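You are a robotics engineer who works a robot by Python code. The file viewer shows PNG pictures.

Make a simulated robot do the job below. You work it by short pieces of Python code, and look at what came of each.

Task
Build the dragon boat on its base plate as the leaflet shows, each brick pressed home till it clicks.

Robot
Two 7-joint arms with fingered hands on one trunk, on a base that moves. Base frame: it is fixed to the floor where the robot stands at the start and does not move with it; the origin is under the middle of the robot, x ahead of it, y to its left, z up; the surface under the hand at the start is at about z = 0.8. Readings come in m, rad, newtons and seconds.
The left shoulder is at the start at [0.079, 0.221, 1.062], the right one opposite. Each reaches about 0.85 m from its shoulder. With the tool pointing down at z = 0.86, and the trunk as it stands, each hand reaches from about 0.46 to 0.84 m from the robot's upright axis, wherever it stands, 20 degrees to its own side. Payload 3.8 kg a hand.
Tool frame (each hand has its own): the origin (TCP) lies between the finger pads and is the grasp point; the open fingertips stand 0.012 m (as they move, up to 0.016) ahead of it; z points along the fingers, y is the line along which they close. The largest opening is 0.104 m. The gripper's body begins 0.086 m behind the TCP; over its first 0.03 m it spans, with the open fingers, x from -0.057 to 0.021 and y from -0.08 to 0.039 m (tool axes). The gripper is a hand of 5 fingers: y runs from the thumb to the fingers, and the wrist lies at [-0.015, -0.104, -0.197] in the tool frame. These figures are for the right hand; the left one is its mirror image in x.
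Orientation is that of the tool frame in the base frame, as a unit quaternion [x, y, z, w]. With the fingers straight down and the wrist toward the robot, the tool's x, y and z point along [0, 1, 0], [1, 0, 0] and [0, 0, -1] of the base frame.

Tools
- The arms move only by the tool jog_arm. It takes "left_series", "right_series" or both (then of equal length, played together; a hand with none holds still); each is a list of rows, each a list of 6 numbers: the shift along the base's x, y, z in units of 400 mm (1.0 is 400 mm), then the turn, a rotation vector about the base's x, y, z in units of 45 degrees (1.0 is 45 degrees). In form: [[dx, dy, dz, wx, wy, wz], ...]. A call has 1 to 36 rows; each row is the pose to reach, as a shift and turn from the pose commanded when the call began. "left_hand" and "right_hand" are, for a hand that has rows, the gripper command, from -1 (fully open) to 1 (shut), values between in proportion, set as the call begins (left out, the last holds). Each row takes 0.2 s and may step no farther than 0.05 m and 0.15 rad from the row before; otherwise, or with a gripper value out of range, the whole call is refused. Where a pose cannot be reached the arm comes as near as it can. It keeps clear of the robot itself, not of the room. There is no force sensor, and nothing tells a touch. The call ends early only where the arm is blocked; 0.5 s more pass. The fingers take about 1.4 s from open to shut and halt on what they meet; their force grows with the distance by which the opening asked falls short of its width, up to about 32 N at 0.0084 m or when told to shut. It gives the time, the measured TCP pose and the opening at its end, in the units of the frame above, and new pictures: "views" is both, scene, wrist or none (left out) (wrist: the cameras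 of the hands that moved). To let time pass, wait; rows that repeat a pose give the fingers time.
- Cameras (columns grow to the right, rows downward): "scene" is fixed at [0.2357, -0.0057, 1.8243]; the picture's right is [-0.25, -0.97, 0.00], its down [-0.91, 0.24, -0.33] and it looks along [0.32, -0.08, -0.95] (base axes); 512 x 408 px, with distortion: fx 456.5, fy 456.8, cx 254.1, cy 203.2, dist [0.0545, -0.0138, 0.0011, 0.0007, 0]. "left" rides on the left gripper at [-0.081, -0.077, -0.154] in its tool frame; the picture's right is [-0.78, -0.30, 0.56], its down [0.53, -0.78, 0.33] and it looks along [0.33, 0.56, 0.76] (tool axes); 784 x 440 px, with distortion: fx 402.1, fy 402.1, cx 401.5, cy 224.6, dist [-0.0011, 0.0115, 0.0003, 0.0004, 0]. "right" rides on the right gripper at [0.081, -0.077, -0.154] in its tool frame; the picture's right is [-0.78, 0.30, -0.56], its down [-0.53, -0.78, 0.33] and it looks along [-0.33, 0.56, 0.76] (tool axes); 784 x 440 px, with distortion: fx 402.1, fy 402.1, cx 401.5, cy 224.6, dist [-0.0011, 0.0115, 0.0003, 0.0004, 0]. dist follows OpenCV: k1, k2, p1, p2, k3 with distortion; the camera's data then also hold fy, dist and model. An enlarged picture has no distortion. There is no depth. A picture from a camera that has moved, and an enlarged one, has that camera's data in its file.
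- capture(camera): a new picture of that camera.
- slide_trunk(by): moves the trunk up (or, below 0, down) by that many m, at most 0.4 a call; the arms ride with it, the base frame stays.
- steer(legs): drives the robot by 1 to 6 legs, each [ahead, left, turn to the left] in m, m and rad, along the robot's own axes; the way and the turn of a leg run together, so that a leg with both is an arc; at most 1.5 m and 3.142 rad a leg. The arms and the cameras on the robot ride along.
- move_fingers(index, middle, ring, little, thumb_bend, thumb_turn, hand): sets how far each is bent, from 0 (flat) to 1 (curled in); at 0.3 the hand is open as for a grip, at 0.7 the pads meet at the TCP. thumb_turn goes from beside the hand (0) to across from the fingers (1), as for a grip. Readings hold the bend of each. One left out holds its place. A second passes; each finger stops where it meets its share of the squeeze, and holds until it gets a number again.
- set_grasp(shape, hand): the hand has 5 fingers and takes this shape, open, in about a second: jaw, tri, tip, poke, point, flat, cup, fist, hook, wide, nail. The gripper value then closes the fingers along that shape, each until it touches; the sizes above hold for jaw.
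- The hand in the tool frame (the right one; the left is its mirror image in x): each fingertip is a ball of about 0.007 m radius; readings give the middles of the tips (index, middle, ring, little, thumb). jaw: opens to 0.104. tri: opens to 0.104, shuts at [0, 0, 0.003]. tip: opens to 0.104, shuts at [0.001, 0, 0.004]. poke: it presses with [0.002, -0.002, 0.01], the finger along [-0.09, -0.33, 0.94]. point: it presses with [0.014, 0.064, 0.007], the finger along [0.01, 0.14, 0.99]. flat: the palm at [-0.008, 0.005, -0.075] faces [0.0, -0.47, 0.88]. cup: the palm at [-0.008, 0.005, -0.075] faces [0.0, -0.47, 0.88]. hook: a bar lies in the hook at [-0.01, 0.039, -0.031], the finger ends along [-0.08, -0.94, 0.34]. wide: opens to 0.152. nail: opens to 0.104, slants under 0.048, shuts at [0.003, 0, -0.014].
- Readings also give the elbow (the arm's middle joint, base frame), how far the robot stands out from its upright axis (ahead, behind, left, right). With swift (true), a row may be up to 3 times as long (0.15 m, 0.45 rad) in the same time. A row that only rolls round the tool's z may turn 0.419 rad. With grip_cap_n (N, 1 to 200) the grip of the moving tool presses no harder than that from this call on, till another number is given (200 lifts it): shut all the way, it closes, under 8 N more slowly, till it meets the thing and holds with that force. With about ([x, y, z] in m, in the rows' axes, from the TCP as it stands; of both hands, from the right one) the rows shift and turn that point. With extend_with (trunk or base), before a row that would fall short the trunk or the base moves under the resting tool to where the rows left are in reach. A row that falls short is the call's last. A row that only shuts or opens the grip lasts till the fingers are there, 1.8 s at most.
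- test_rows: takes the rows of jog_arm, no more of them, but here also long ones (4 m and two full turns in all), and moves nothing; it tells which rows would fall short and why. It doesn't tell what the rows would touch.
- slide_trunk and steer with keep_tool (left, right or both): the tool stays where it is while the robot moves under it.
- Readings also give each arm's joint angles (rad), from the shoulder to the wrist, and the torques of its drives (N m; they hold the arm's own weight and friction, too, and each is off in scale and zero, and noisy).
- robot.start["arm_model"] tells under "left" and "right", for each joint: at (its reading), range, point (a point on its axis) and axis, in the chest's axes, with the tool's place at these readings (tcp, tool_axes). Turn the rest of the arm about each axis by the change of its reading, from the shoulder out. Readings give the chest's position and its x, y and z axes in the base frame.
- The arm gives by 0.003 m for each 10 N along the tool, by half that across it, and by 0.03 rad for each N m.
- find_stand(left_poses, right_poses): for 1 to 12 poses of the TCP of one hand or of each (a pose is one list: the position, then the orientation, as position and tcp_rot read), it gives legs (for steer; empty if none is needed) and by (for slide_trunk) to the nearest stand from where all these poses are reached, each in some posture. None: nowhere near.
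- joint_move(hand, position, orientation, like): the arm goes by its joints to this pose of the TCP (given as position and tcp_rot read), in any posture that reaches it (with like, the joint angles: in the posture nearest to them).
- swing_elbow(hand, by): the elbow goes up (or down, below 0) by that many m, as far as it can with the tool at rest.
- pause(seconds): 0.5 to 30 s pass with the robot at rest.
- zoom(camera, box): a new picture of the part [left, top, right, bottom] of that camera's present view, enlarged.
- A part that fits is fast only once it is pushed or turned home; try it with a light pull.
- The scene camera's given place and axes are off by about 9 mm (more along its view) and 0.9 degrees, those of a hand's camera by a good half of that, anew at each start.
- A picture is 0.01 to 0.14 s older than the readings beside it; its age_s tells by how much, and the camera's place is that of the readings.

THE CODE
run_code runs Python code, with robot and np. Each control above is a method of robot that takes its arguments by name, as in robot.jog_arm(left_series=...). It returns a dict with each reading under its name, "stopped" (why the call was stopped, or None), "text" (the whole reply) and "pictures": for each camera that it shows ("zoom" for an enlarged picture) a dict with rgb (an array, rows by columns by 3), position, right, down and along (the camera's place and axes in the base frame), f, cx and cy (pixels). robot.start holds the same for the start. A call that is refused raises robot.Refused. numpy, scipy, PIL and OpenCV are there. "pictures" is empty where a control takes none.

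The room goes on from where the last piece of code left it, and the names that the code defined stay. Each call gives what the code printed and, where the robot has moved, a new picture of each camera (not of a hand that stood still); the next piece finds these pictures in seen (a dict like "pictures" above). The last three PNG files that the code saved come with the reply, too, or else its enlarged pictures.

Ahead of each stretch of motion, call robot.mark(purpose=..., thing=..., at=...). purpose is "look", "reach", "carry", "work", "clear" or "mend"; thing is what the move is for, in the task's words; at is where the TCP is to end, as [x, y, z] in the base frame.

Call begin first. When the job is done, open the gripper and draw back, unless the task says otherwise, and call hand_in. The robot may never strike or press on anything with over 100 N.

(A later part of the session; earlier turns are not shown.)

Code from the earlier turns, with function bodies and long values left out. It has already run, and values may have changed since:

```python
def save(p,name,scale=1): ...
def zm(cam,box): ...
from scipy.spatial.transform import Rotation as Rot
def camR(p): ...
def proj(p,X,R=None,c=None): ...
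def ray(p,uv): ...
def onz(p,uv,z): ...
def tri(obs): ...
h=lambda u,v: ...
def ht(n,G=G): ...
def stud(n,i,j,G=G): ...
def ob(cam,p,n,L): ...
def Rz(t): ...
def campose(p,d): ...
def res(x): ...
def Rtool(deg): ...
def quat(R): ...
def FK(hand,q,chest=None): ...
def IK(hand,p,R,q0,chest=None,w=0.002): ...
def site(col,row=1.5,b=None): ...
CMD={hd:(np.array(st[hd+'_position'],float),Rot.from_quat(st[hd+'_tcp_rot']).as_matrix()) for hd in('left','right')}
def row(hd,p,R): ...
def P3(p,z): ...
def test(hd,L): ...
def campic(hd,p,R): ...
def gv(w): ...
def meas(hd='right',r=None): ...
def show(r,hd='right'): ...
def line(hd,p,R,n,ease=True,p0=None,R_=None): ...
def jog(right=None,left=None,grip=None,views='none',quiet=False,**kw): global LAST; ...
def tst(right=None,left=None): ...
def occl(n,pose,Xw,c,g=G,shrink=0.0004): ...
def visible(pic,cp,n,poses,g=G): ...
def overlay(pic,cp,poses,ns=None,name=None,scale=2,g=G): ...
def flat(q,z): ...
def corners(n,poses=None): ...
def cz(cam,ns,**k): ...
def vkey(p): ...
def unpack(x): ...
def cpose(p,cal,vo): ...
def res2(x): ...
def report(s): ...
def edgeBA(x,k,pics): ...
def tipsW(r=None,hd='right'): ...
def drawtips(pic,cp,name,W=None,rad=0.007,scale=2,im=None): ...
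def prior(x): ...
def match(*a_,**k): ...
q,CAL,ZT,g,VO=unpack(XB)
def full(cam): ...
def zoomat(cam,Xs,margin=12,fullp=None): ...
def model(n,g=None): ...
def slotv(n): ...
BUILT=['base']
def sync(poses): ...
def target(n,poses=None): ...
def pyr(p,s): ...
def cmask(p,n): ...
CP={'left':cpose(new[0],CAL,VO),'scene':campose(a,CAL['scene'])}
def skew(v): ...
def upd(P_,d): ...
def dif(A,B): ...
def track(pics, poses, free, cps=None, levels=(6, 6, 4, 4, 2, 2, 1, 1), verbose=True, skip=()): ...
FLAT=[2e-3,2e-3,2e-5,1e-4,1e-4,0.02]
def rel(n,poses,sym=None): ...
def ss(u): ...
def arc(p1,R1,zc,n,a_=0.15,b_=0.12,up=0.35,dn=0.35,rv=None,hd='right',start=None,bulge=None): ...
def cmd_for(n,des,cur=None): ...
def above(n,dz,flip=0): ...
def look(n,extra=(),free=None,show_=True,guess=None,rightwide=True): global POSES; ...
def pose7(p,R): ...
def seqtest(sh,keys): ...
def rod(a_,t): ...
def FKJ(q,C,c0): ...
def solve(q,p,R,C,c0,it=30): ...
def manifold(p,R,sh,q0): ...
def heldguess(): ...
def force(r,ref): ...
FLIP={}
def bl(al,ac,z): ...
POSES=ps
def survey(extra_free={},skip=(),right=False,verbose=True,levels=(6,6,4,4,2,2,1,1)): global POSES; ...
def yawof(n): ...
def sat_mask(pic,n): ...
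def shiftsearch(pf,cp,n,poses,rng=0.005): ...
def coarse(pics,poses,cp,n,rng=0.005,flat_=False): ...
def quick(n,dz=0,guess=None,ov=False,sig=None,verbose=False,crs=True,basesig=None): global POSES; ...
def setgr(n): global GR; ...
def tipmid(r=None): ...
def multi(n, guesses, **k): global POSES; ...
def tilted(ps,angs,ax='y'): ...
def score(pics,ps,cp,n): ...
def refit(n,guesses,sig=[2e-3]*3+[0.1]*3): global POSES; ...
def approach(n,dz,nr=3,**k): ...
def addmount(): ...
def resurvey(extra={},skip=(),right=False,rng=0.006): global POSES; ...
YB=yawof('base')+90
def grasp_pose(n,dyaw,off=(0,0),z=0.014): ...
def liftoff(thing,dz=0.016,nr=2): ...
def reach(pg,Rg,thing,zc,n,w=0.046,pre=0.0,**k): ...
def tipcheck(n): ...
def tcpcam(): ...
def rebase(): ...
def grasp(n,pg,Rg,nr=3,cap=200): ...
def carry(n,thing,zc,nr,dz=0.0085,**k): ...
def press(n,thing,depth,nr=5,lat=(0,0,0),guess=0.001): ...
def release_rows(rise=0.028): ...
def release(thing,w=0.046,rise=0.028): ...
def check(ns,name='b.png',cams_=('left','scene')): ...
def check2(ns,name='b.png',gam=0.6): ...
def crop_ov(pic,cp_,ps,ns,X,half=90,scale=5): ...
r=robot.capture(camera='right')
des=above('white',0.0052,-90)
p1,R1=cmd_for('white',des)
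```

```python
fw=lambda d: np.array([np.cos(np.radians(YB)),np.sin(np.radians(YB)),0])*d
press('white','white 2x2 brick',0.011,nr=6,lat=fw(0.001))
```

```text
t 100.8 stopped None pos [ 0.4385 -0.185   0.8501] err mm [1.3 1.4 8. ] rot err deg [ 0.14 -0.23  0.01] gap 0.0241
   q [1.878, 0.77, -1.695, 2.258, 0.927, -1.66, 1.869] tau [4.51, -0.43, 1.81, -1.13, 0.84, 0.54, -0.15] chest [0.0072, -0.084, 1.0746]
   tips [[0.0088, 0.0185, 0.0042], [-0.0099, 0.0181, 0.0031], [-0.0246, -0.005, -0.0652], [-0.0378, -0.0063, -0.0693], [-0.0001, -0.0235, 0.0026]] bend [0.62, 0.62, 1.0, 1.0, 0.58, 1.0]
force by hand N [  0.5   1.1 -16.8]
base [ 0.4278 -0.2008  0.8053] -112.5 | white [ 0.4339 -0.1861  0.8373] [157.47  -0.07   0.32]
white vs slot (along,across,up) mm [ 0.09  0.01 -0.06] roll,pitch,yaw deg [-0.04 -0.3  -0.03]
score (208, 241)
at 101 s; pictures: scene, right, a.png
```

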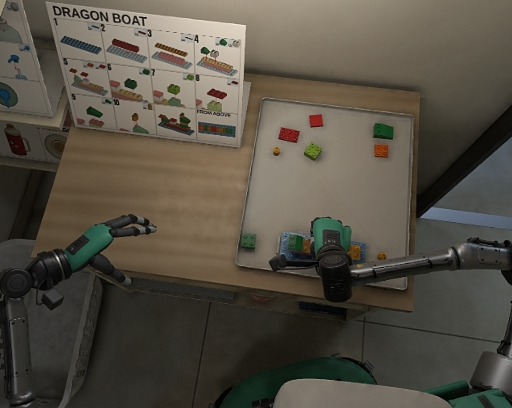

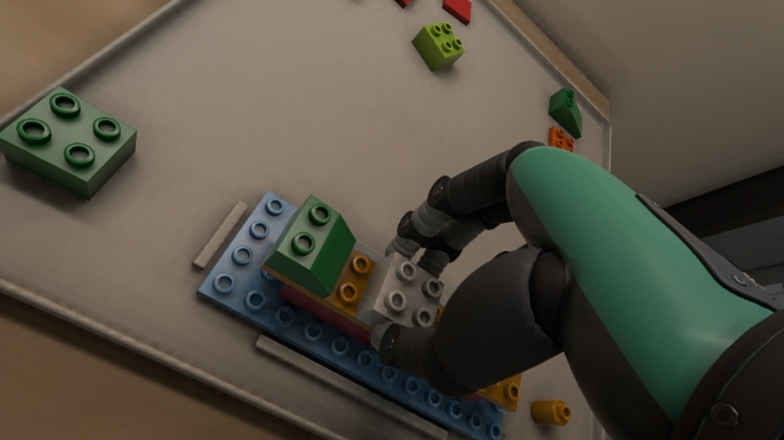

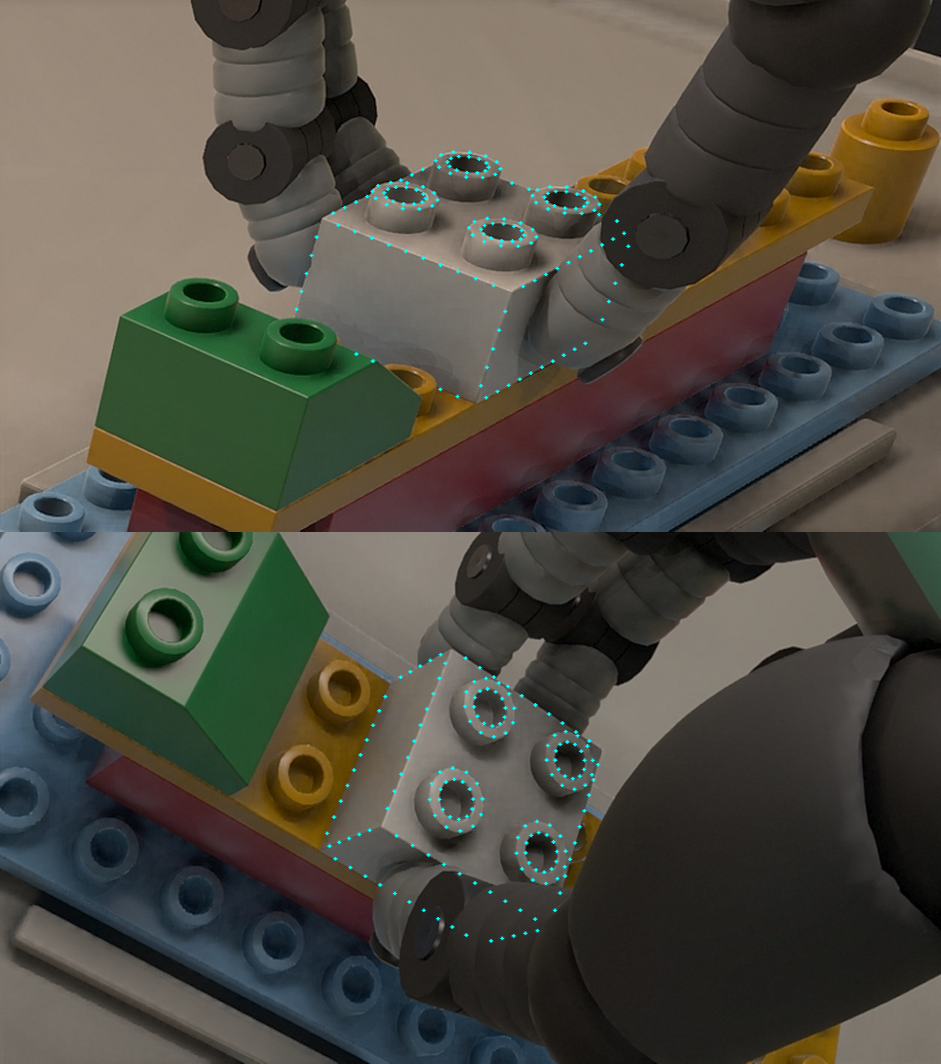

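```python
BUILT.append('white'); sync(POSES); YB=yawof('base')+90; RB=Rtool(YB)
pc,Rc=CMD['right']; pm,_=meas(); off=np.array([0.0014,0.0012,-0.0003])
ps_=bl(-0.064+0.001,0.0012,0.8492)-off
robot.mark(purpose='work',thing='press green 2x2 slope home',at=list(map(float,ps_)))
L=[(P3(pc,0.847),Rc),(P3(pc,0.851),Rc),(P3(pc,0.852),Rc),(P3(pc,0.853),Rc)]
r=jog(L+line('right',ps_,RB,5,p0=L[-1][0],R_=Rc),grip=gv(0.046))
check2(['slope2','white']); R,t=POSES['slope2']; print(((tipsW()[[0,1,4]]-t)@R*1e3).round(1))
```

```text
t 103.0 stopped None pos [ 0.4524 -0.1427  0.8489] err mm [ 0.8  1.6 -0.6] rot err deg [-0.06  0.1   0.07] gap 0.0455
   q [1.871, 0.588, -1.681, 2.119, 0.967, -1.705, 1.908] tau [10.11, -0.64, 7.44, -0.53, -1.16, -0.09, -0.06] chest [0.0093, -0.0836, 1.0743]
   tips [[0.0089, 0.0298, 0.0041], [-0.0091, 0.0295, 0.0045], [-0.0244, -0.0075, -0.0548], [-0.0366, -0.0085, -0.0622], [-0.0008, -0.0321, 0.0034]] bend [0.52, 0.53, 0.95, 0.96, 0.52, 1.0]
  check slope2 vs slot (along,across,up) mm [ 0.19 -0.05  0.12] roll,pitch,yaw deg [-0.31 -0.69 -0.38]
  check white vs slot (along,across,up) mm [-0.02 -0.17  0.04] roll,pitch,yaw deg [-0.08 -0.14 -0.26]
[[ -8.   30.3   7.5]
 [ 10.   30.    7.1]
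 [  1.8 -31.6   8.2]]
at 103 s; pictures: scene, right, b.png
```

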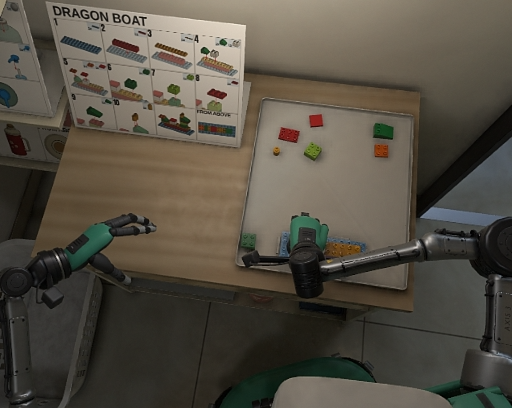

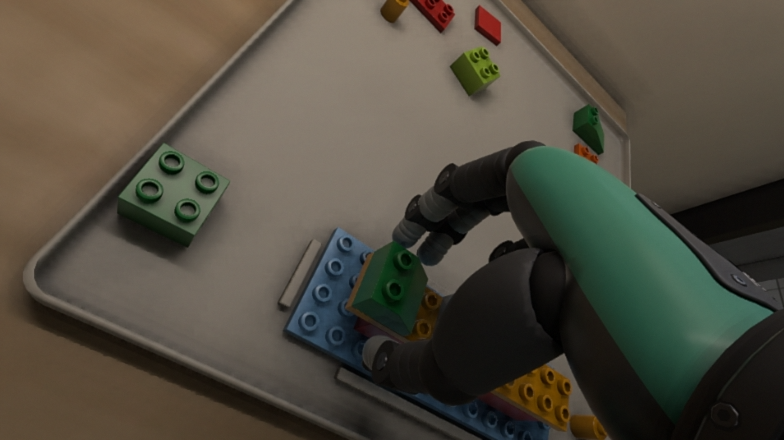

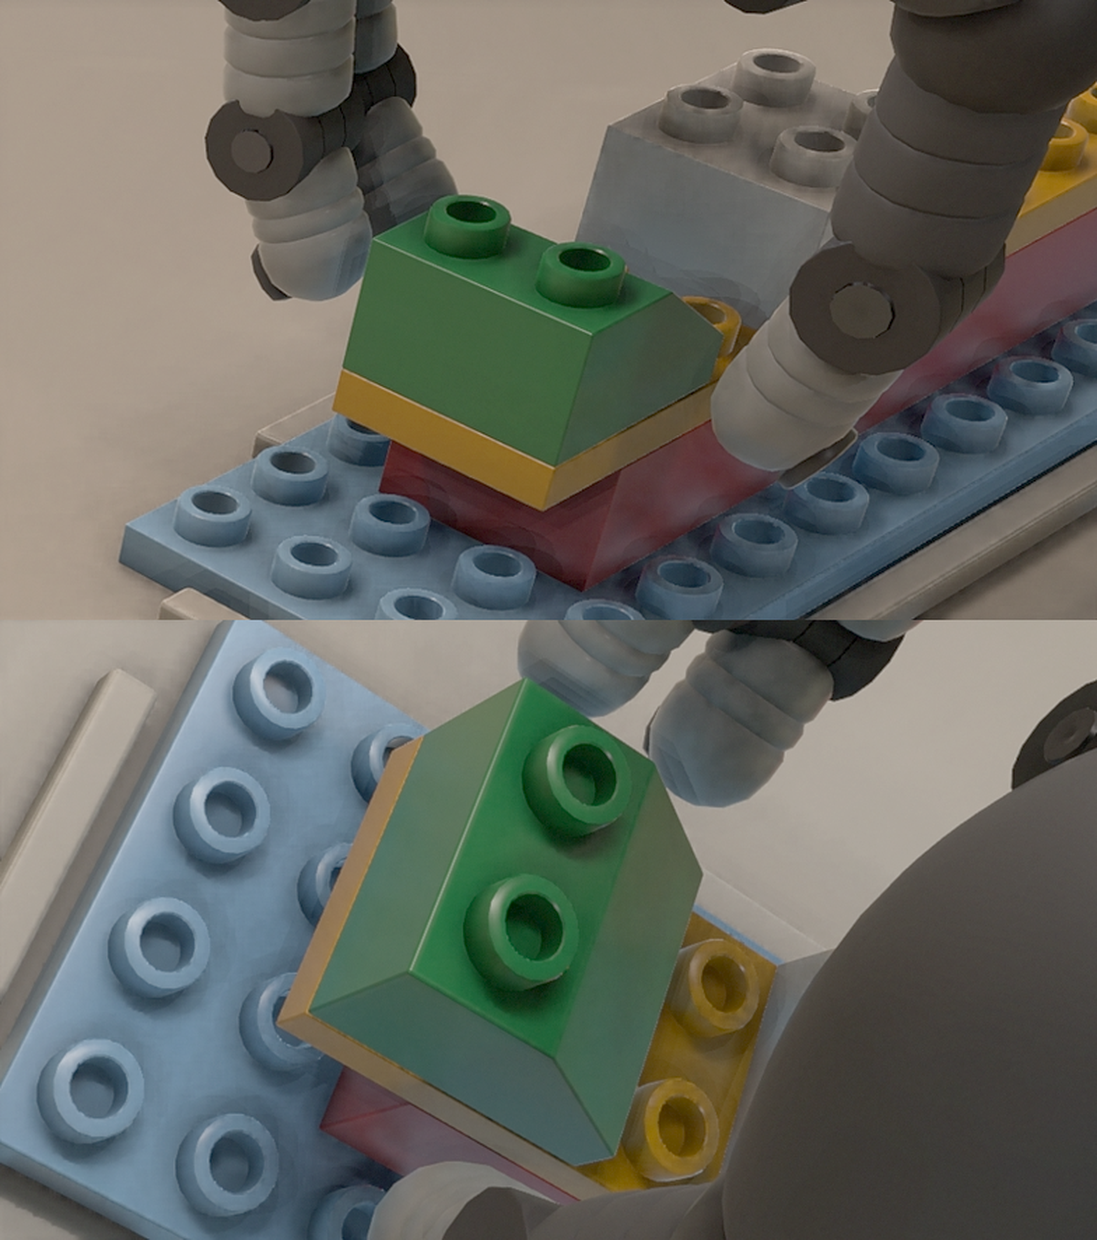

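```python
pc,Rc=CMD['right']
REF=jog([(pc,Rc)],grip=1.0,grip_cap_n=20)
r=jog(line('right',pc+fw(0.001)-[0,0,0.012],Rc,4,ease=False)); force(r,REF)
check2(['slope2'])
```

```text
t 104.7 stopped None pos [ 0.4511 -0.1434  0.8492] err mm [-0.5  0.9 -0.3] rot err deg [-0.06  0.1   0.07] gap 0.0245
   q [1.871, 0.588, -1.682, 2.121, 0.965, -1.705, 1.909] tau [10.84, -0.1, 8.23, -0.65, -1.11, -0.1, -0.1] chest [0.0093, -0.0836, 1.0743]
   tips [[0.0095, 0.0194, 0.004], [-0.0089, 0.0185, 0.0037], [-0.0244, -0.0074, -0.0613], [-0.036, -0.0083, -0.066], [0.0004, -0.0229, 0.0039]] bend [0.61, 0.61, 0.99, 1.0, 0.59, 1.0]
t 105.8 stopped None pos [ 0.4534 -0.1437  0.8465] err mm [0.9 0.9 9. ] rot err deg [ 0.16 -0.44 -0.09] gap 0.0241
   q [1.861, 0.592, -1.686, 2.117, 0.946, -1.695, 1.909] tau [4.64, 0.81, 0.88, -1.82, 0.58, 0.25, -0.13] chest [0.0072, -0.0834, 1.0754]
   tips [[0.0094, 0.0186, 0.0035], [-0.0094, 0.0189, 0.0029], [-0.0239, -0.0048, -0.0659], [-0.0366, -0.0045, -0.0712], [0.0004, -0.0229, 0.0039]] bend [0.61, 0.62, 1.0, 1.0, 0.59, 1.0]
force by hand N [  2.9  -0.9 -20. ]
  check slope2 vs slot (along,across,up) mm [ 0.07  0.04 -0.27] roll,pitch,yaw deg [-0.25 -0.2  -0.37]
at 106 s; pictures: scene, right, b.png
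```

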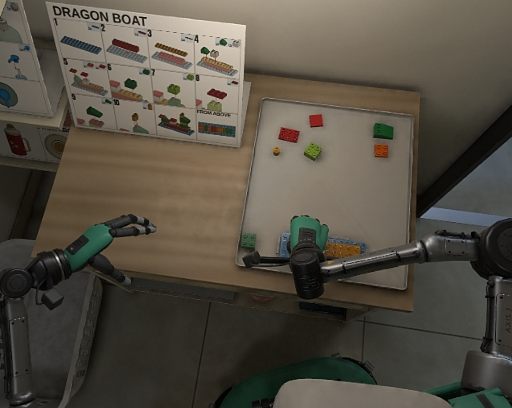

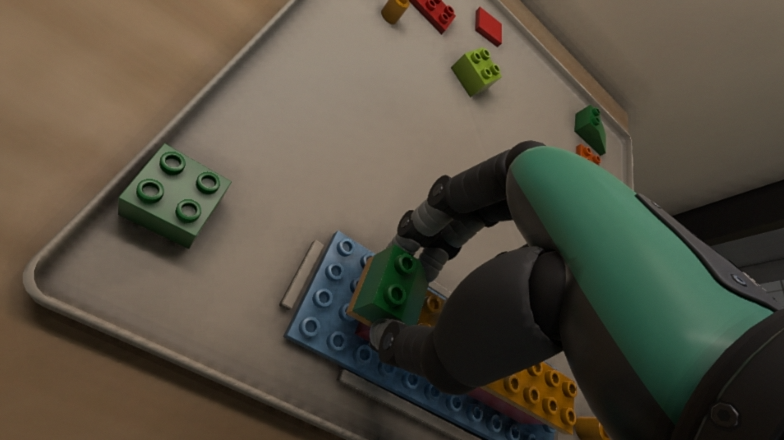

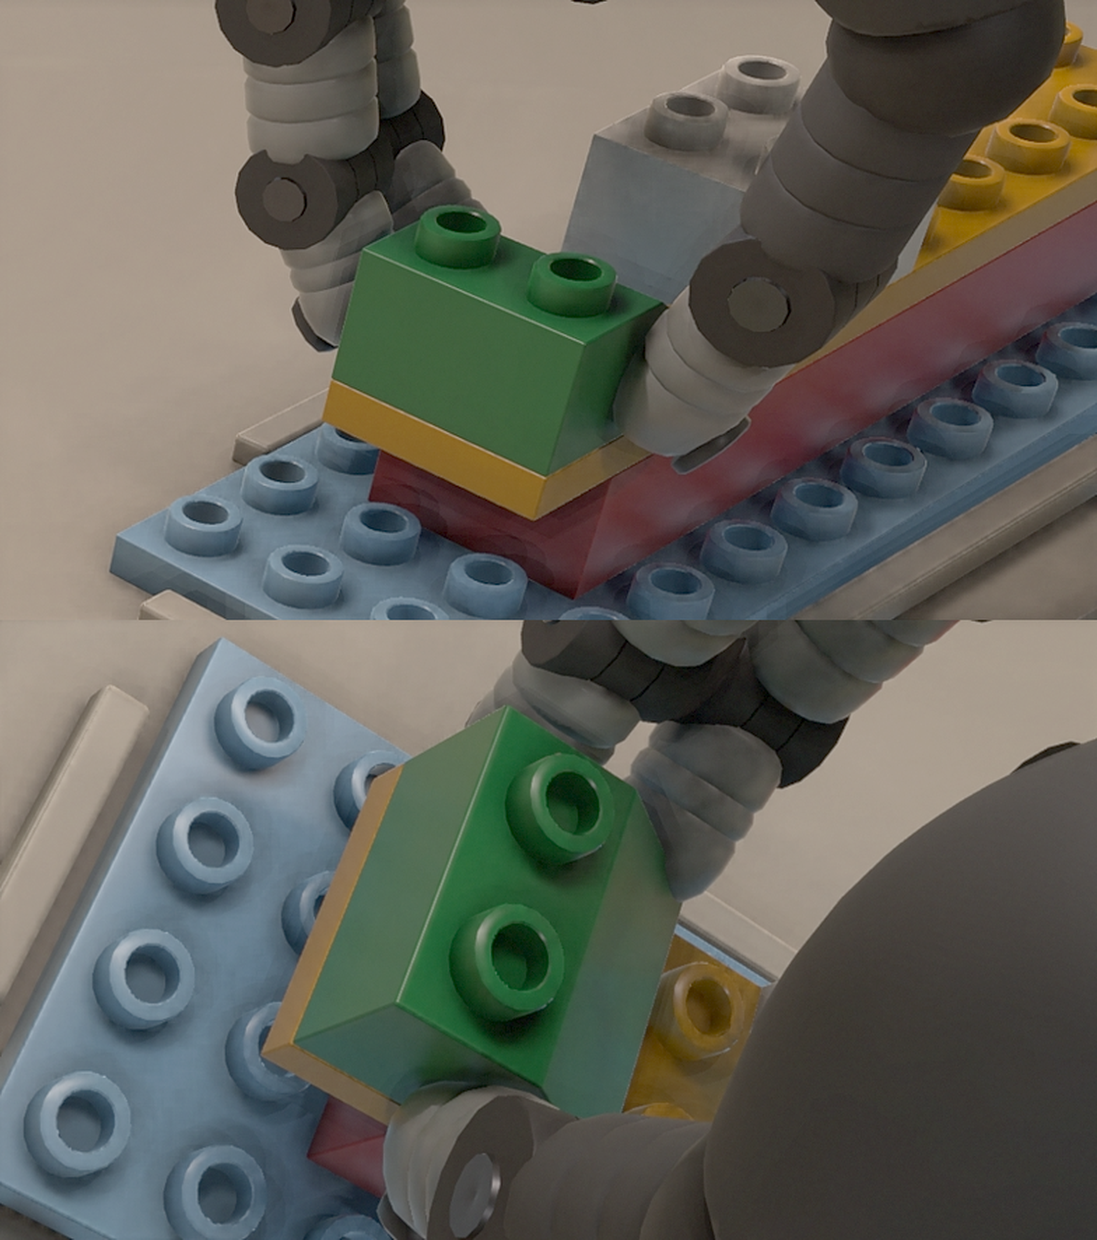

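```python
TM=np.array([0.0012,-0.0004,-0.0146])
def nail_pose(n,dyaw,offx=0.0,z=0.004,lean=0):
    Rg=Rtool(yawof(n)+dyaw)@Rot.from_euler('y',lean,degrees=True).as_matrix()
    return P3(POSES[n][1],ZT+z)+Rtool(yawof(n)+dyaw)@[offx,0,0]-Rg@TM,Rg
print(POSES['orange'][1],yawof('orange'),POSES['slope3'][1],POSES['tile'][1])
pc,Rc=CMD['right']; up=(P3(pc,0.885),Rc)
for dy,ln in((180,0),(180,-6),(0,0)):
    pg,Rg=nail_pose('orange',dy,-0.003,lean=ln); print(dy,ln,pg,pg+Rg@[-0.015,-0.104,-0.197])
    tst([up]+arc(pg+[0,0,0.03],Rg,0.885,18,start=up)+[(pg,Rg)])
```

```text
[ 0.6324 -0.4126  0.8053] -108.21992301321305 [ 0.6791 -0.4335  0.8053] [ 0.7523 -0.2821  0.8053]
180 0 [ 0.6365 -0.4135  0.7947] [ 0.6182 -0.517   0.9917]
every row is in reach
180 -6 [ 0.6379 -0.414   0.7949] [ 0.6    -0.511   0.9924]
every row is in reach
0 0 [ 0.6283 -0.4117  0.7947] [ 0.6465 -0.3082  0.9917]
every row is in reach
at 106 s; pictures: scene
```

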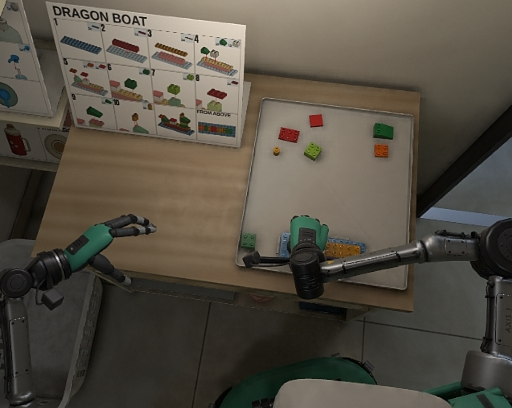

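```python
release('green 2x2 slope',rise=0.04)
pg,Rg=nail_pose('orange',180,-0.003,lean=-4)
robot.mark(purpose='reach',thing='orange 2x2 plate',at=list(map(float,pg)))
LAST=robot.set_grasp(shape='nail',hand='right')
REF=reach(pg,Rg,'orange 2x2 plate',0.888,18,w=0.042,pre=0.019,a_=0.0,b_=0.15,up=0.1,dn=0.4)
def tipcheck(n):
    quick(n,guess=POSES[n],crs=False,sig=FLAT); addmount(); R,t=POSES[n]; pt_,Rt_=tcpcam()
    print('tcp by camera',pt_,'minus cmd',((pt_-CMD['right'][0])*1e3).round(1)); print('tips in part frame mm\n',(((np.array(LAST['right_fingertips'])@Rt_.T+pt_)-t)@R*1e3).round(1))
tipcheck('orange'); check(['slope2','white'],name=None)
p=zoomat('left',np.r_[corners('orange'),corners('slope3'),tipsW()],margin=12); save((255*(p['rgb']/255.)**0.6).astype(np.uint8),'b.png',1.5)
```

```text
every row is in reach
t 112.3 stopped None pos [ 0.6388 -0.412   0.8128] err mm [ 1.3  1.8 -1. ] rot err deg [-0.08 -0.17 -0.08] gap 0.0423
   q [1.672, 0.749, -1.456, 0.75, 2.101, -1.274, -1.391] tau [13.99, 1.91, 6.38, 0.21, 0.82, 0.26, -0.07] chest [0.0093, -0.0833, 1.0737]
   tips [[0.0016, 0.0277, -0.0144], [-0.0082, -0.0024, -0.0464], [-0.0247, -0.007, -0.0539], [-0.0357, -0.0078, -0.062], [0.0016, -0.0292, -0.015]] bend [0.63, 0.93, 0.95, 0.96, 0.42, 1.0]
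base [ 0.4273 -0.2009  0.8053] -112.25 | orange [ 0.6323 -0.4126  0.8053] [-108.29   -0.     -0.  ]
orange vs slot (along,across,up) mm [198.29 269.92 -51.12] roll,pitch,yaw deg [0.03 0.02 3.96]
tcp by camera [ 0.6382 -0.4131  0.8136] minus cmd [ 0.8  0.8 -0.2]
tips in part frame mm
 [[-29.2   3.1  22.5]
 [  0.8  10.5  55.2]
 [  5.4  26.4  63.9]
 [  6.2  36.8  72.7]
 [ 27.7   3.   23.2]]
  check slope2 vs slot (along,across,up) mm [ 0.04 -0.14  0.08] roll,pitch,yaw deg [-0.12 -0.2  -0.26]
  check white vs slot (along,across,up) mm [ 0.11 -0.11  0.07] roll,pitch,yaw deg [-0.08 -0.3  -0.13]
at 112 s; pictures: scene, right, a.png, b.png
```

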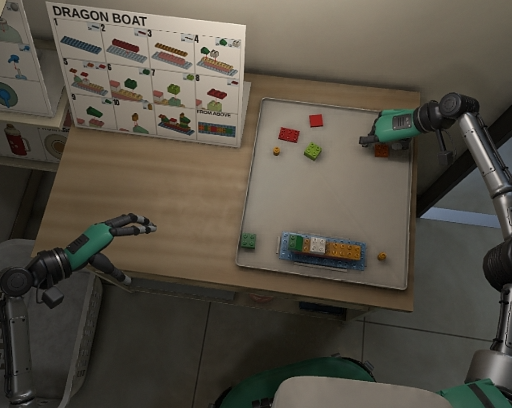

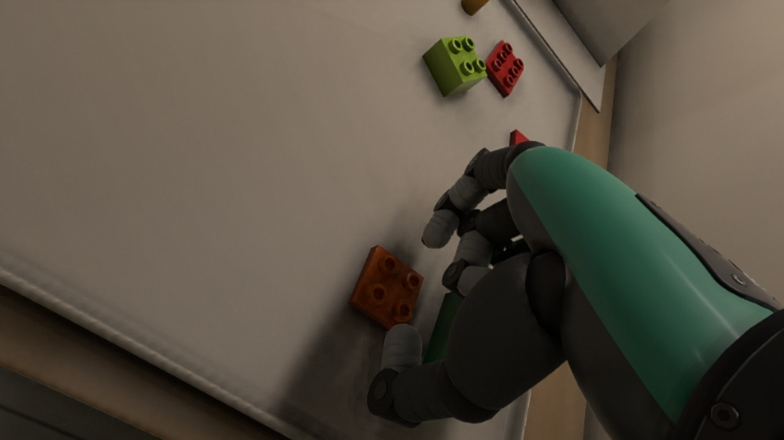

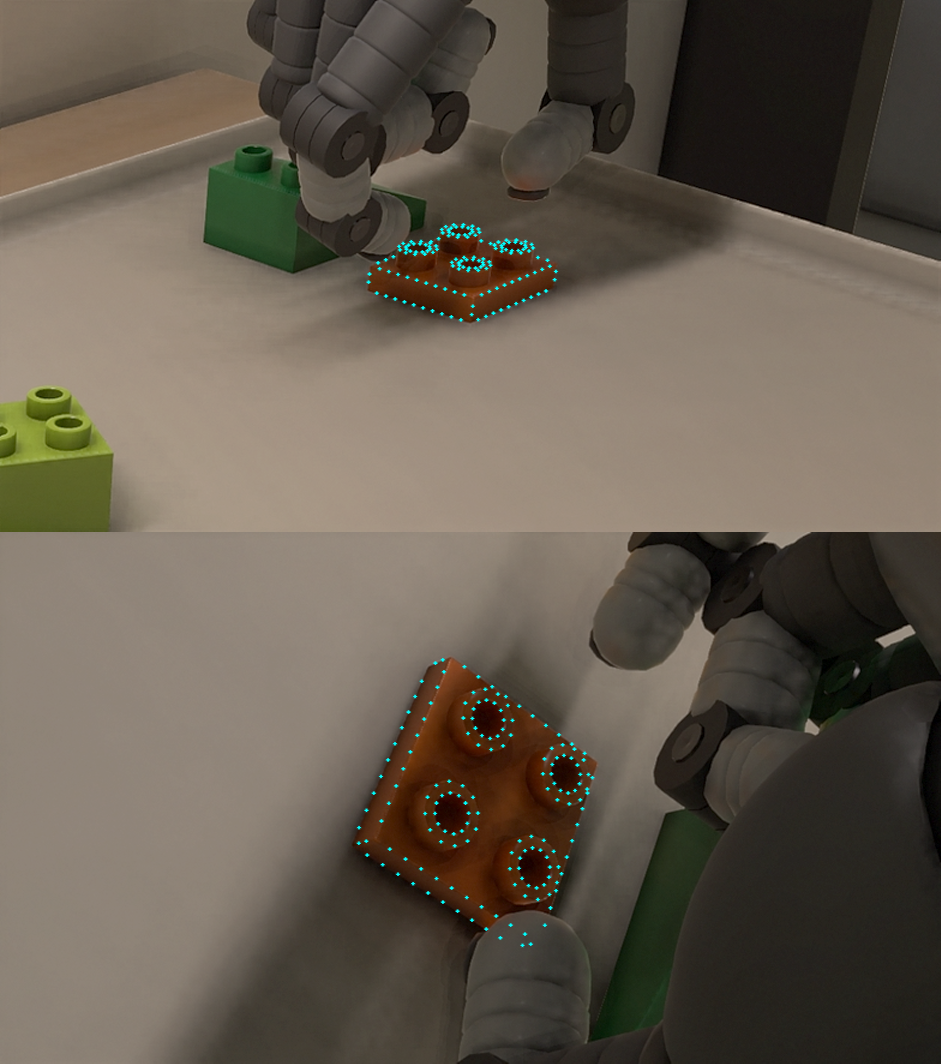

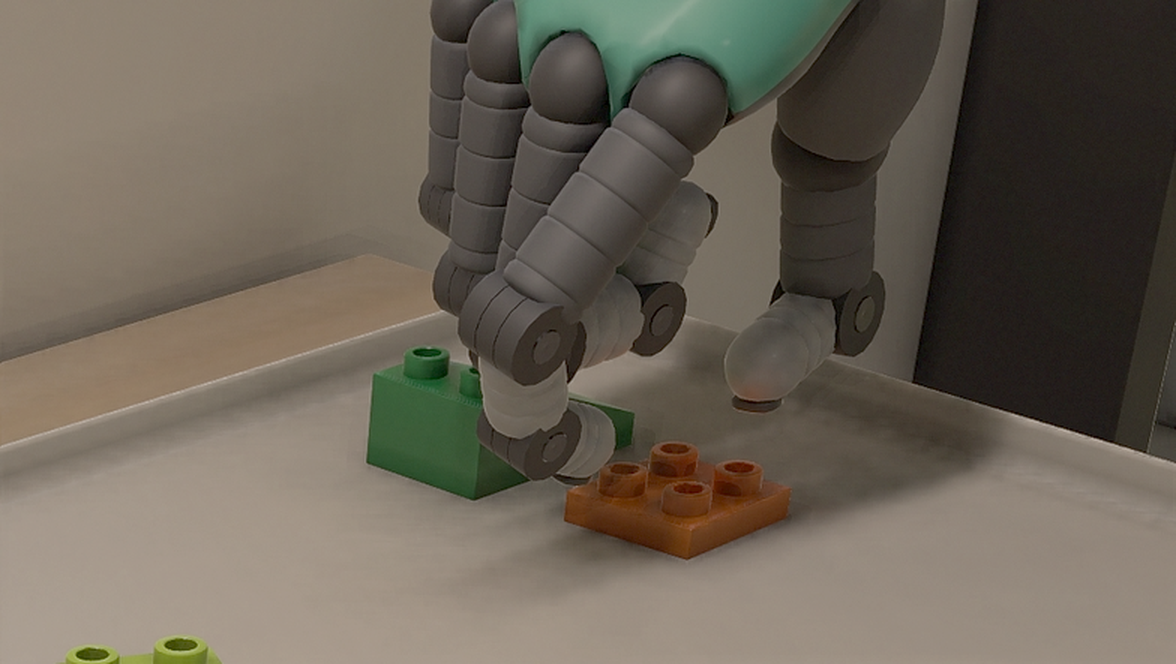

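```python
def nailgrab(n,pg,Rg,thing,cap=5):
    r=jog(line('right',pg,Rg,4),quiet=True); force(r,REF)
    r=jog([(pg,Rg)],grip=1.0,grip_cap_n=cap)
    z0=meas()[0][2]; robot.mark(purpose='carry',thing=thing,at=list(map(float,target(n)[1]-[0,0,0.004])))
    r=jog([(pg+[0,0,d],Rg) for d in(0.0005,0.002,0.006,0.013,0.021)])
    g_=(POSES[n][0],POSES[n][1]+[0,0,meas()[0][2]-z0-0.003]); quick(n,guess=g_,sig=[2e-3]*3+[0.15]*3); print('score',score(LP[:2],POSES,CP,n))
    setgr(n); R,t=POSES[n]; print(((tipsW()[[0,4]]-t)@R*1e3).round(1)); return r
rebase(); pg,Rg=nail_pose('orange',180,-0.0025,lean=-4)
nailgrab('orange',pg,Rg,'orange 2x2 plate')
```

```text
force by hand N [-0.7  0.1 -3.3]
t 114.9 stopped None pos [ 0.6383 -0.4141  0.7975] err mm [ 1.4 -0.4  2.7] rot err deg [-0.19 -0.15 -0.15] gap 0.0282
   q [1.639, 0.745, -1.443, 0.74, 2.1, -1.255, -1.412] tau [12.51, 0.8, 5.19, -0.15, 0.56, -0.03, -0.1] chest [0.0089, -0.0832, 1.0738]
   tips [[0.0026, 0.0195, -0.0147], [-0.0098, -0.0033, -0.0524], [-0.0249, -0.0068, -0.0596], [-0.035, -0.0077, -0.0655], [0.0015, -0.0221, -0.0148]] bend [0.71, 0.96, 0.98, 1.0, 0.5, 1.0]
t 116.3 stopped None pos [ 0.6377 -0.4146  0.8166] err mm [ 0.8 -0.9  0.8] rot err deg [-0.3  -0.13 -0.15] gap 0.0273
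   q [1.667, 0.759, -1.435, 0.763, 2.084, -1.281, -1.382] tau [14.23, 0.82, 6.76, -0.12, 0.82, 0.15, -0.05] chest [0.0091, -0.0833, 1.0737]
   tips [[0.0026, 0.0195, -0.0147], [-0.0085, -0.0018, -0.0576], [-0.0248, -0.0049, -0.0629], [-0.0362, -0.0063, -0.0694], [0.003, -0.0217, -0.0149]] bend [0.71, 1.0, 1.0, 1.0, 0.5, 1.0]
base [ 0.4275 -0.201   0.8053] -112.27 | orange [ 0.6315 -0.4137  0.8229] [-108.89   -0.44    4.31]
orange vs slot (along,across,up) mm [199.47 269.38 -33.55] roll,pitch,yaw deg [ 4.35 -0.29  3.39]
score (223, 288)
[[-20.6   2.9   8.1]
 [ 20.6   2.8   8.1]]
at 116 s; pictures: scene, right, a.png
```

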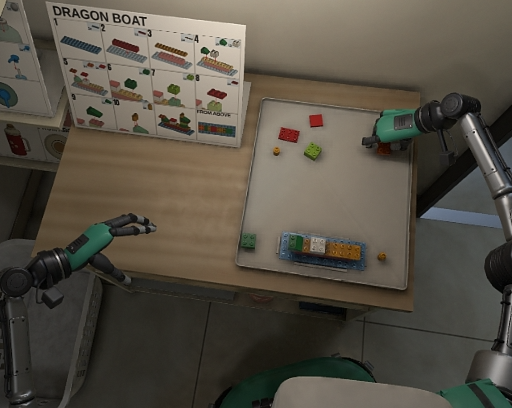

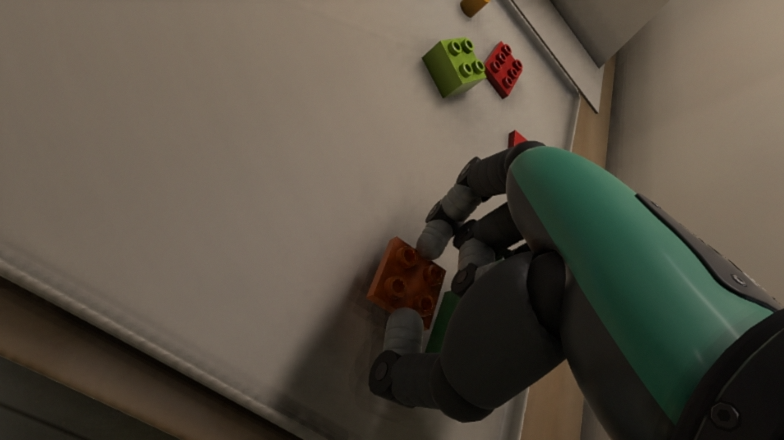

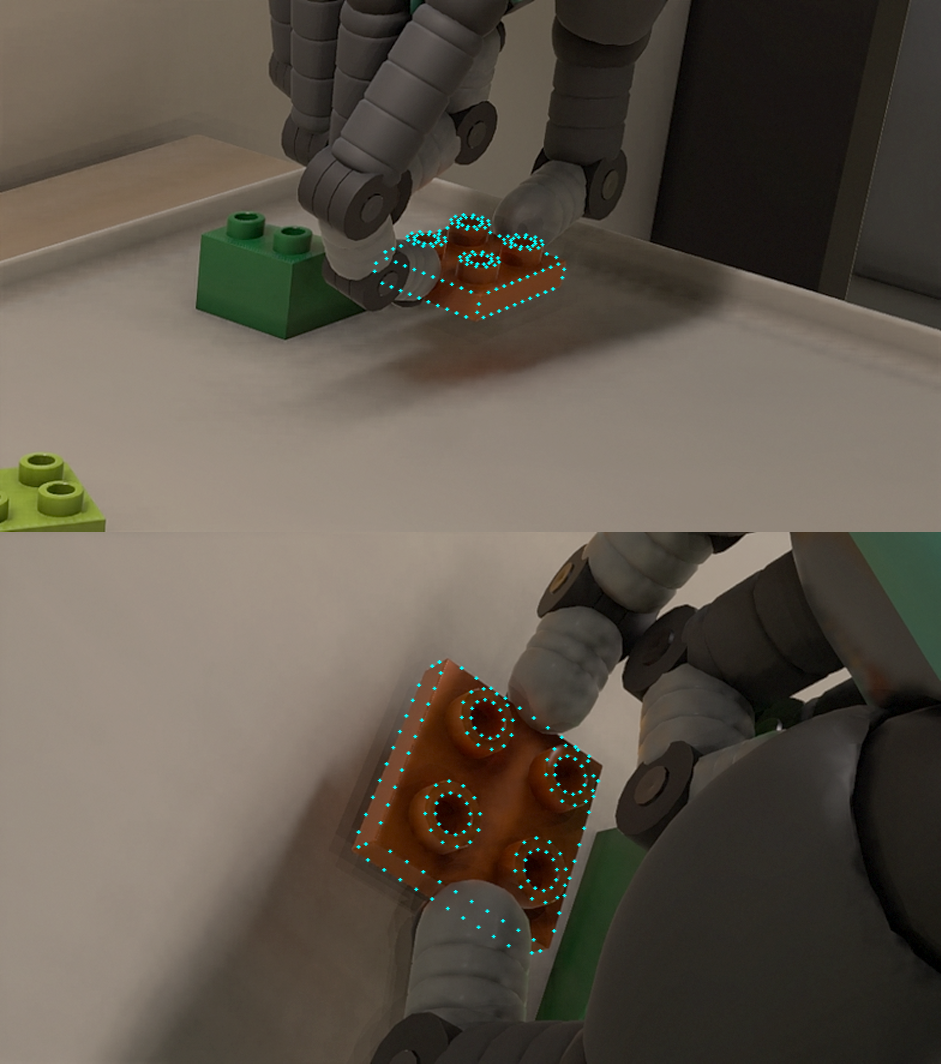

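```python
FLIP['orange']=-90
carry('orange','orange 2x2 plate',0.88,19,a_=0.04,b_=0.08,up=0.3,dn=0.25)
```

```text
every row is in reach
t 120.5 stopped None pos [ 0.4579 -0.1314  0.8585] err mm [0.2 0.5 0.9] rot err deg [0.1  0.24 0.26] gap 0.0265
   q [1.911, 0.555, -1.681, 2.093, 0.995, -1.691, 1.897] tau [10.6, 0.56, 7.86, -1.16, -1.15, -0.03, -0.12] chest [0.0086, -0.0838, 1.0725]
   tips [[0.0025, 0.0204, -0.0142], [-0.0085, -0.0018, -0.0576], [-0.0254, -0.005, -0.0637], [-0.0362, -0.0063, -0.0694], [0.0033, -0.022, -0.0134]] bend [0.71, 1.0, 1.0, 1.0, 0.5, 1.0]
base [ 0.4275 -0.2012  0.8053] -112.23 | orange [ 0.4579 -0.1284  0.8592] [157.74  -0.35   4.17]
orange vs slot (along,across,up) mm [1.15 0.51 2.74] roll,pitch,yaw deg [-0.32 -4.15 -0.02]
score (104, 268)
at 121 s; pictures: scene, right, a.png
```

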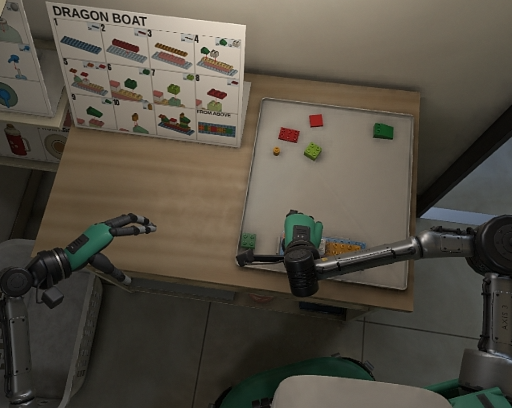

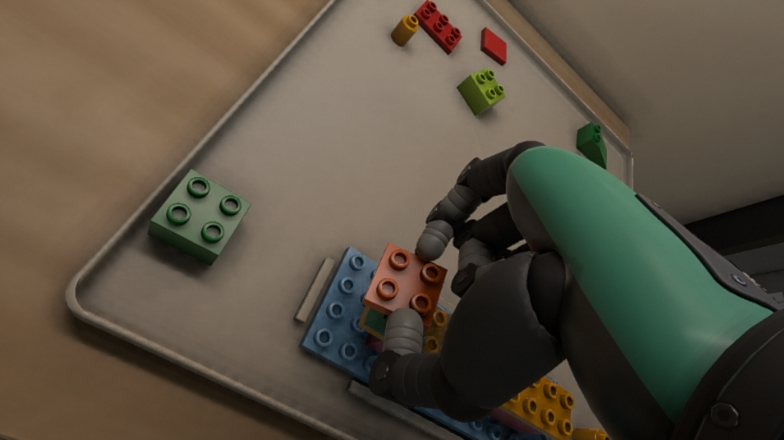

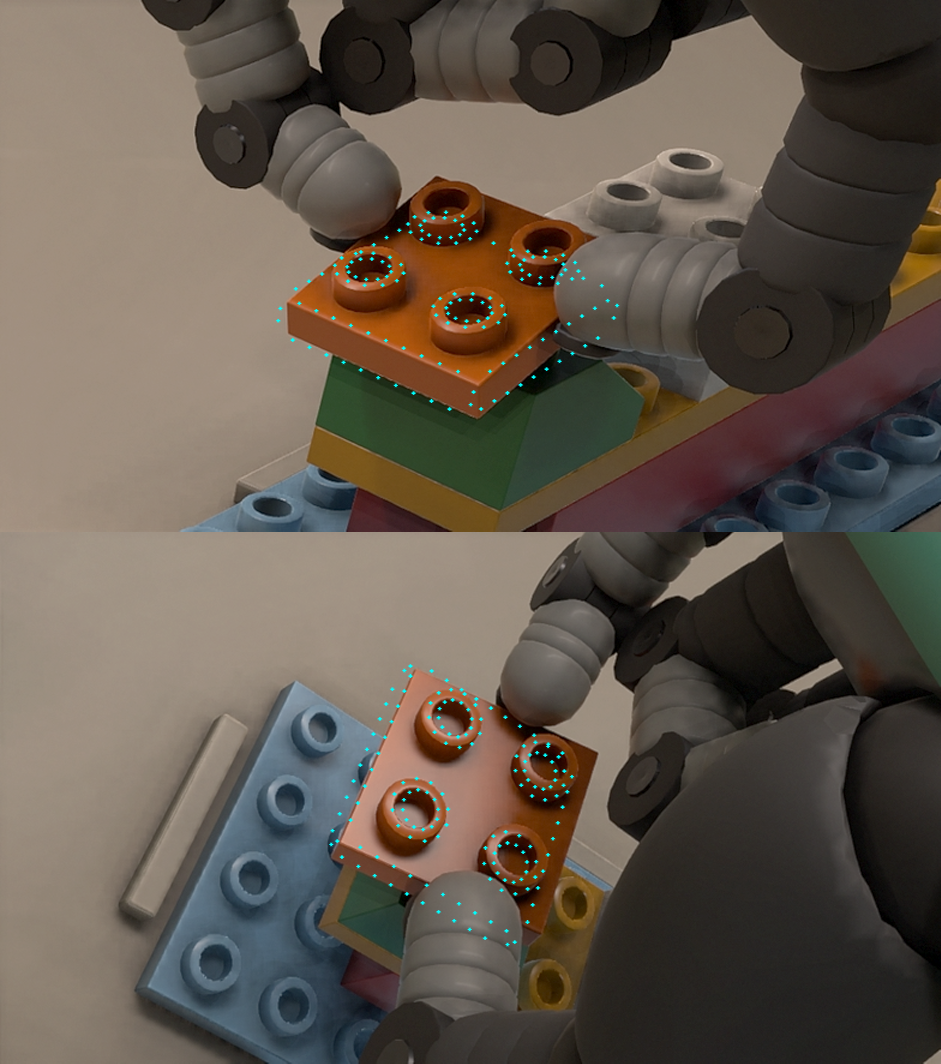

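```python
des=above('orange',0.006,-90)
refit('orange',tilted(des,[14,10,18,22],'x'),sig=[2e-3]*3+[0.2]*3)
R,t=POSES['orange']; print(((tipsW()[[0,4]]-t)@R*1e3).round(1))
```

```text
score (217, 289)
orange vs slot (along,across,up) mm [ 2.33 -0.14  6.05] roll,pitch,yaw deg [ -0.64 -19.26  -0.93]
[[-22.    2.   10.3]
 [ 20.4   2.1   8.9]]
at 121 s; pictures: a.png
```

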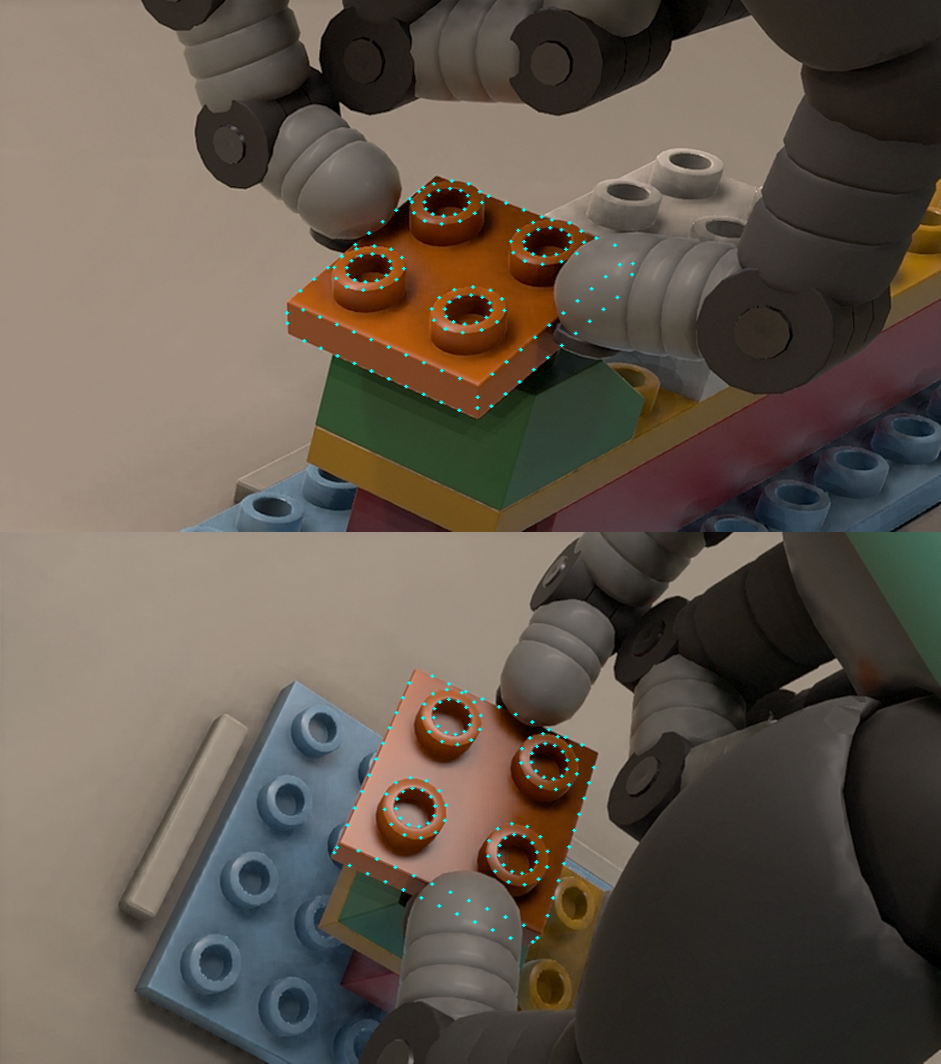

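```python
des=above('orange',0.0075,-90); p1,R1=cmd_for('orange',des); L=line('right',p1,R1,5)
if tst(L+[(p1-[0,0,0.02],R1)]):
    REF=jog(L); quick('orange',guess=des,sig=[2e-3]*3+[0.15]*3); print(score(LP[:2],POSES,CP,'orange'))
    R,t=POSES['orange']; print(((tipsW()[[0,4]]-t)@R*1e3).round(1))
```

```text
every row is in reach
t 122.0 stopped None pos [ 0.4591 -0.1294  0.8595] err mm [-0.3 -1.2  0.8] rot err deg [ 0.24 -0.18 -0.01] gap 0.0261
   q [1.819, 0.785, -1.67, 2.281, 0.768, -1.436, 2.061] tau [9.7, 0.12, 7.91, -0.3, -1.27, 0.13, -0.11] chest [0.0083, -0.0823, 1.0746]
   tips [[0.0023, 0.0196, -0.0141], [-0.0085, -0.0018, -0.0576], [-0.0254, -0.005, -0.0637], [-0.0362, -0.0063, -0.0694], [0.0033, -0.022, -0.0134]] bend [0.71, 1.0, 1.0, 1.0, 0.5, 1.0]
base [ 0.4274 -0.2012  0.8053] -112.24 | orange [ 0.4565 -0.1282  0.8638] [156.83   2.23   1.18]
orange vs slot (along,across,up) mm [ 1.39 -0.71  7.29] roll,pitch,yaw deg [ 2.25 -1.18 -0.95]
(222, 280)
[[-22.5   2.2   9.3]
 [ 19.1   2.6   9.6]]
at 122 s; pictures: scene, right, a.png
```

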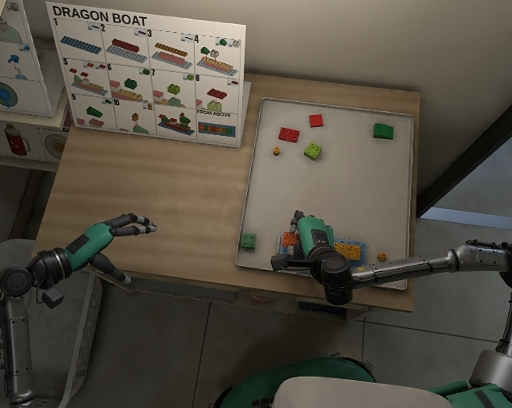

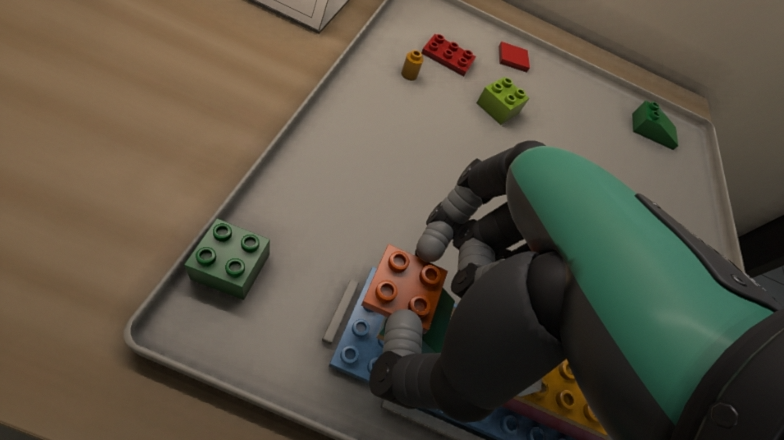

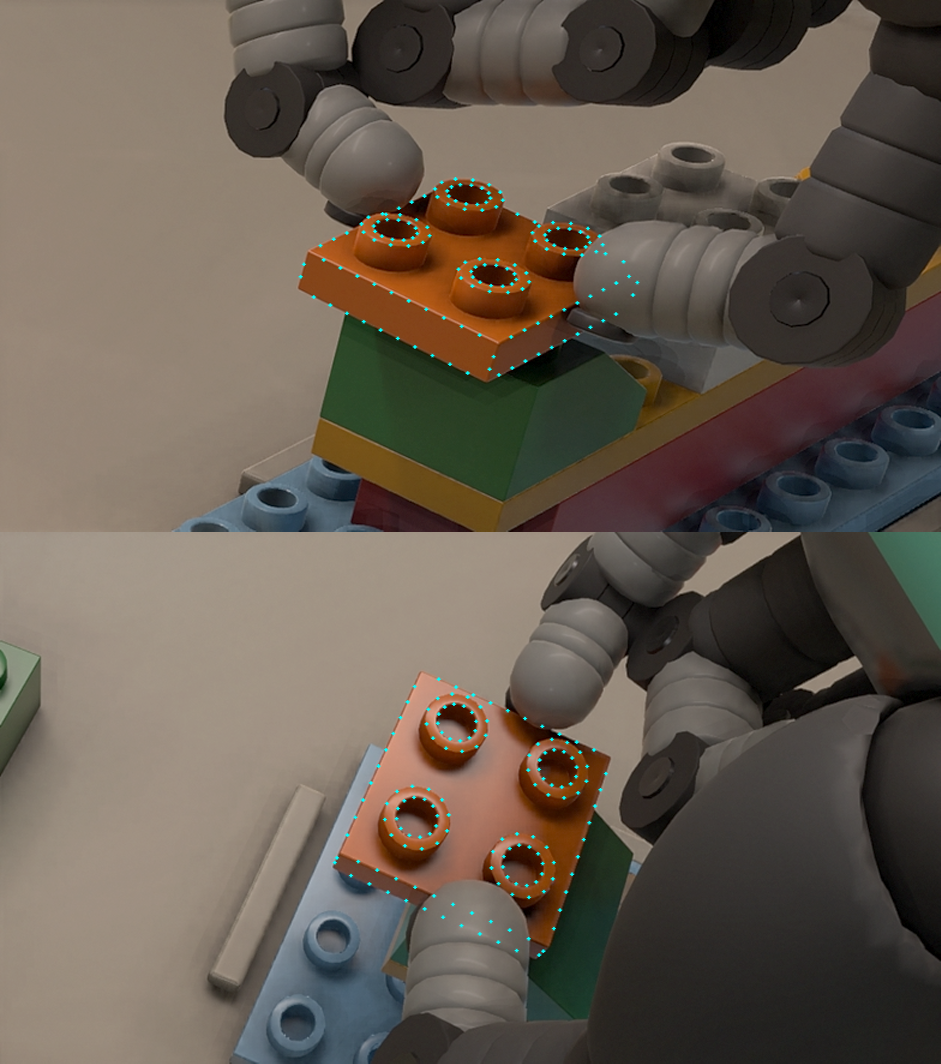

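```python
REF=approach('orange',0.005,nr=2,sig=[2e-3]*3+[0.1]*3)
```

```text
t 122.8 stopped None pos [ 0.4605 -0.1276  0.8579] err mm [ 0.  -0.7  1.6] rot err deg [ 0.04  0.18 -0.29] gap 0.0261
   q [1.806, 0.801, -1.655, 2.264, 0.805, -1.389, 2.037] tau [10.17, -0.43, 8.06, -0.37, -1.22, 0.1, -0.09] chest [0.0082, -0.0822, 1.0746]
   tips [[0.0023, 0.0196, -0.0141], [-0.0085, -0.0018, -0.0576], [-0.0254, -0.005, -0.0637], [-0.0362, -0.0063, -0.0694], [0.0033, -0.022, -0.0134]] bend [0.71, 1.0, 1.0, 1.0, 0.5, 1.0]
base [ 0.4275 -0.2012  0.8053] -112.23 | orange [ 0.4579 -0.1269  0.8613] [157.61  -0.02   0.43]
orange vs slot (along,across,up) mm [-0.26 -0.    4.85] roll,pitch,yaw deg [ 0.01 -0.41 -0.15]
score (228, 281)
at 123 s; pictures: scene, a.png
```

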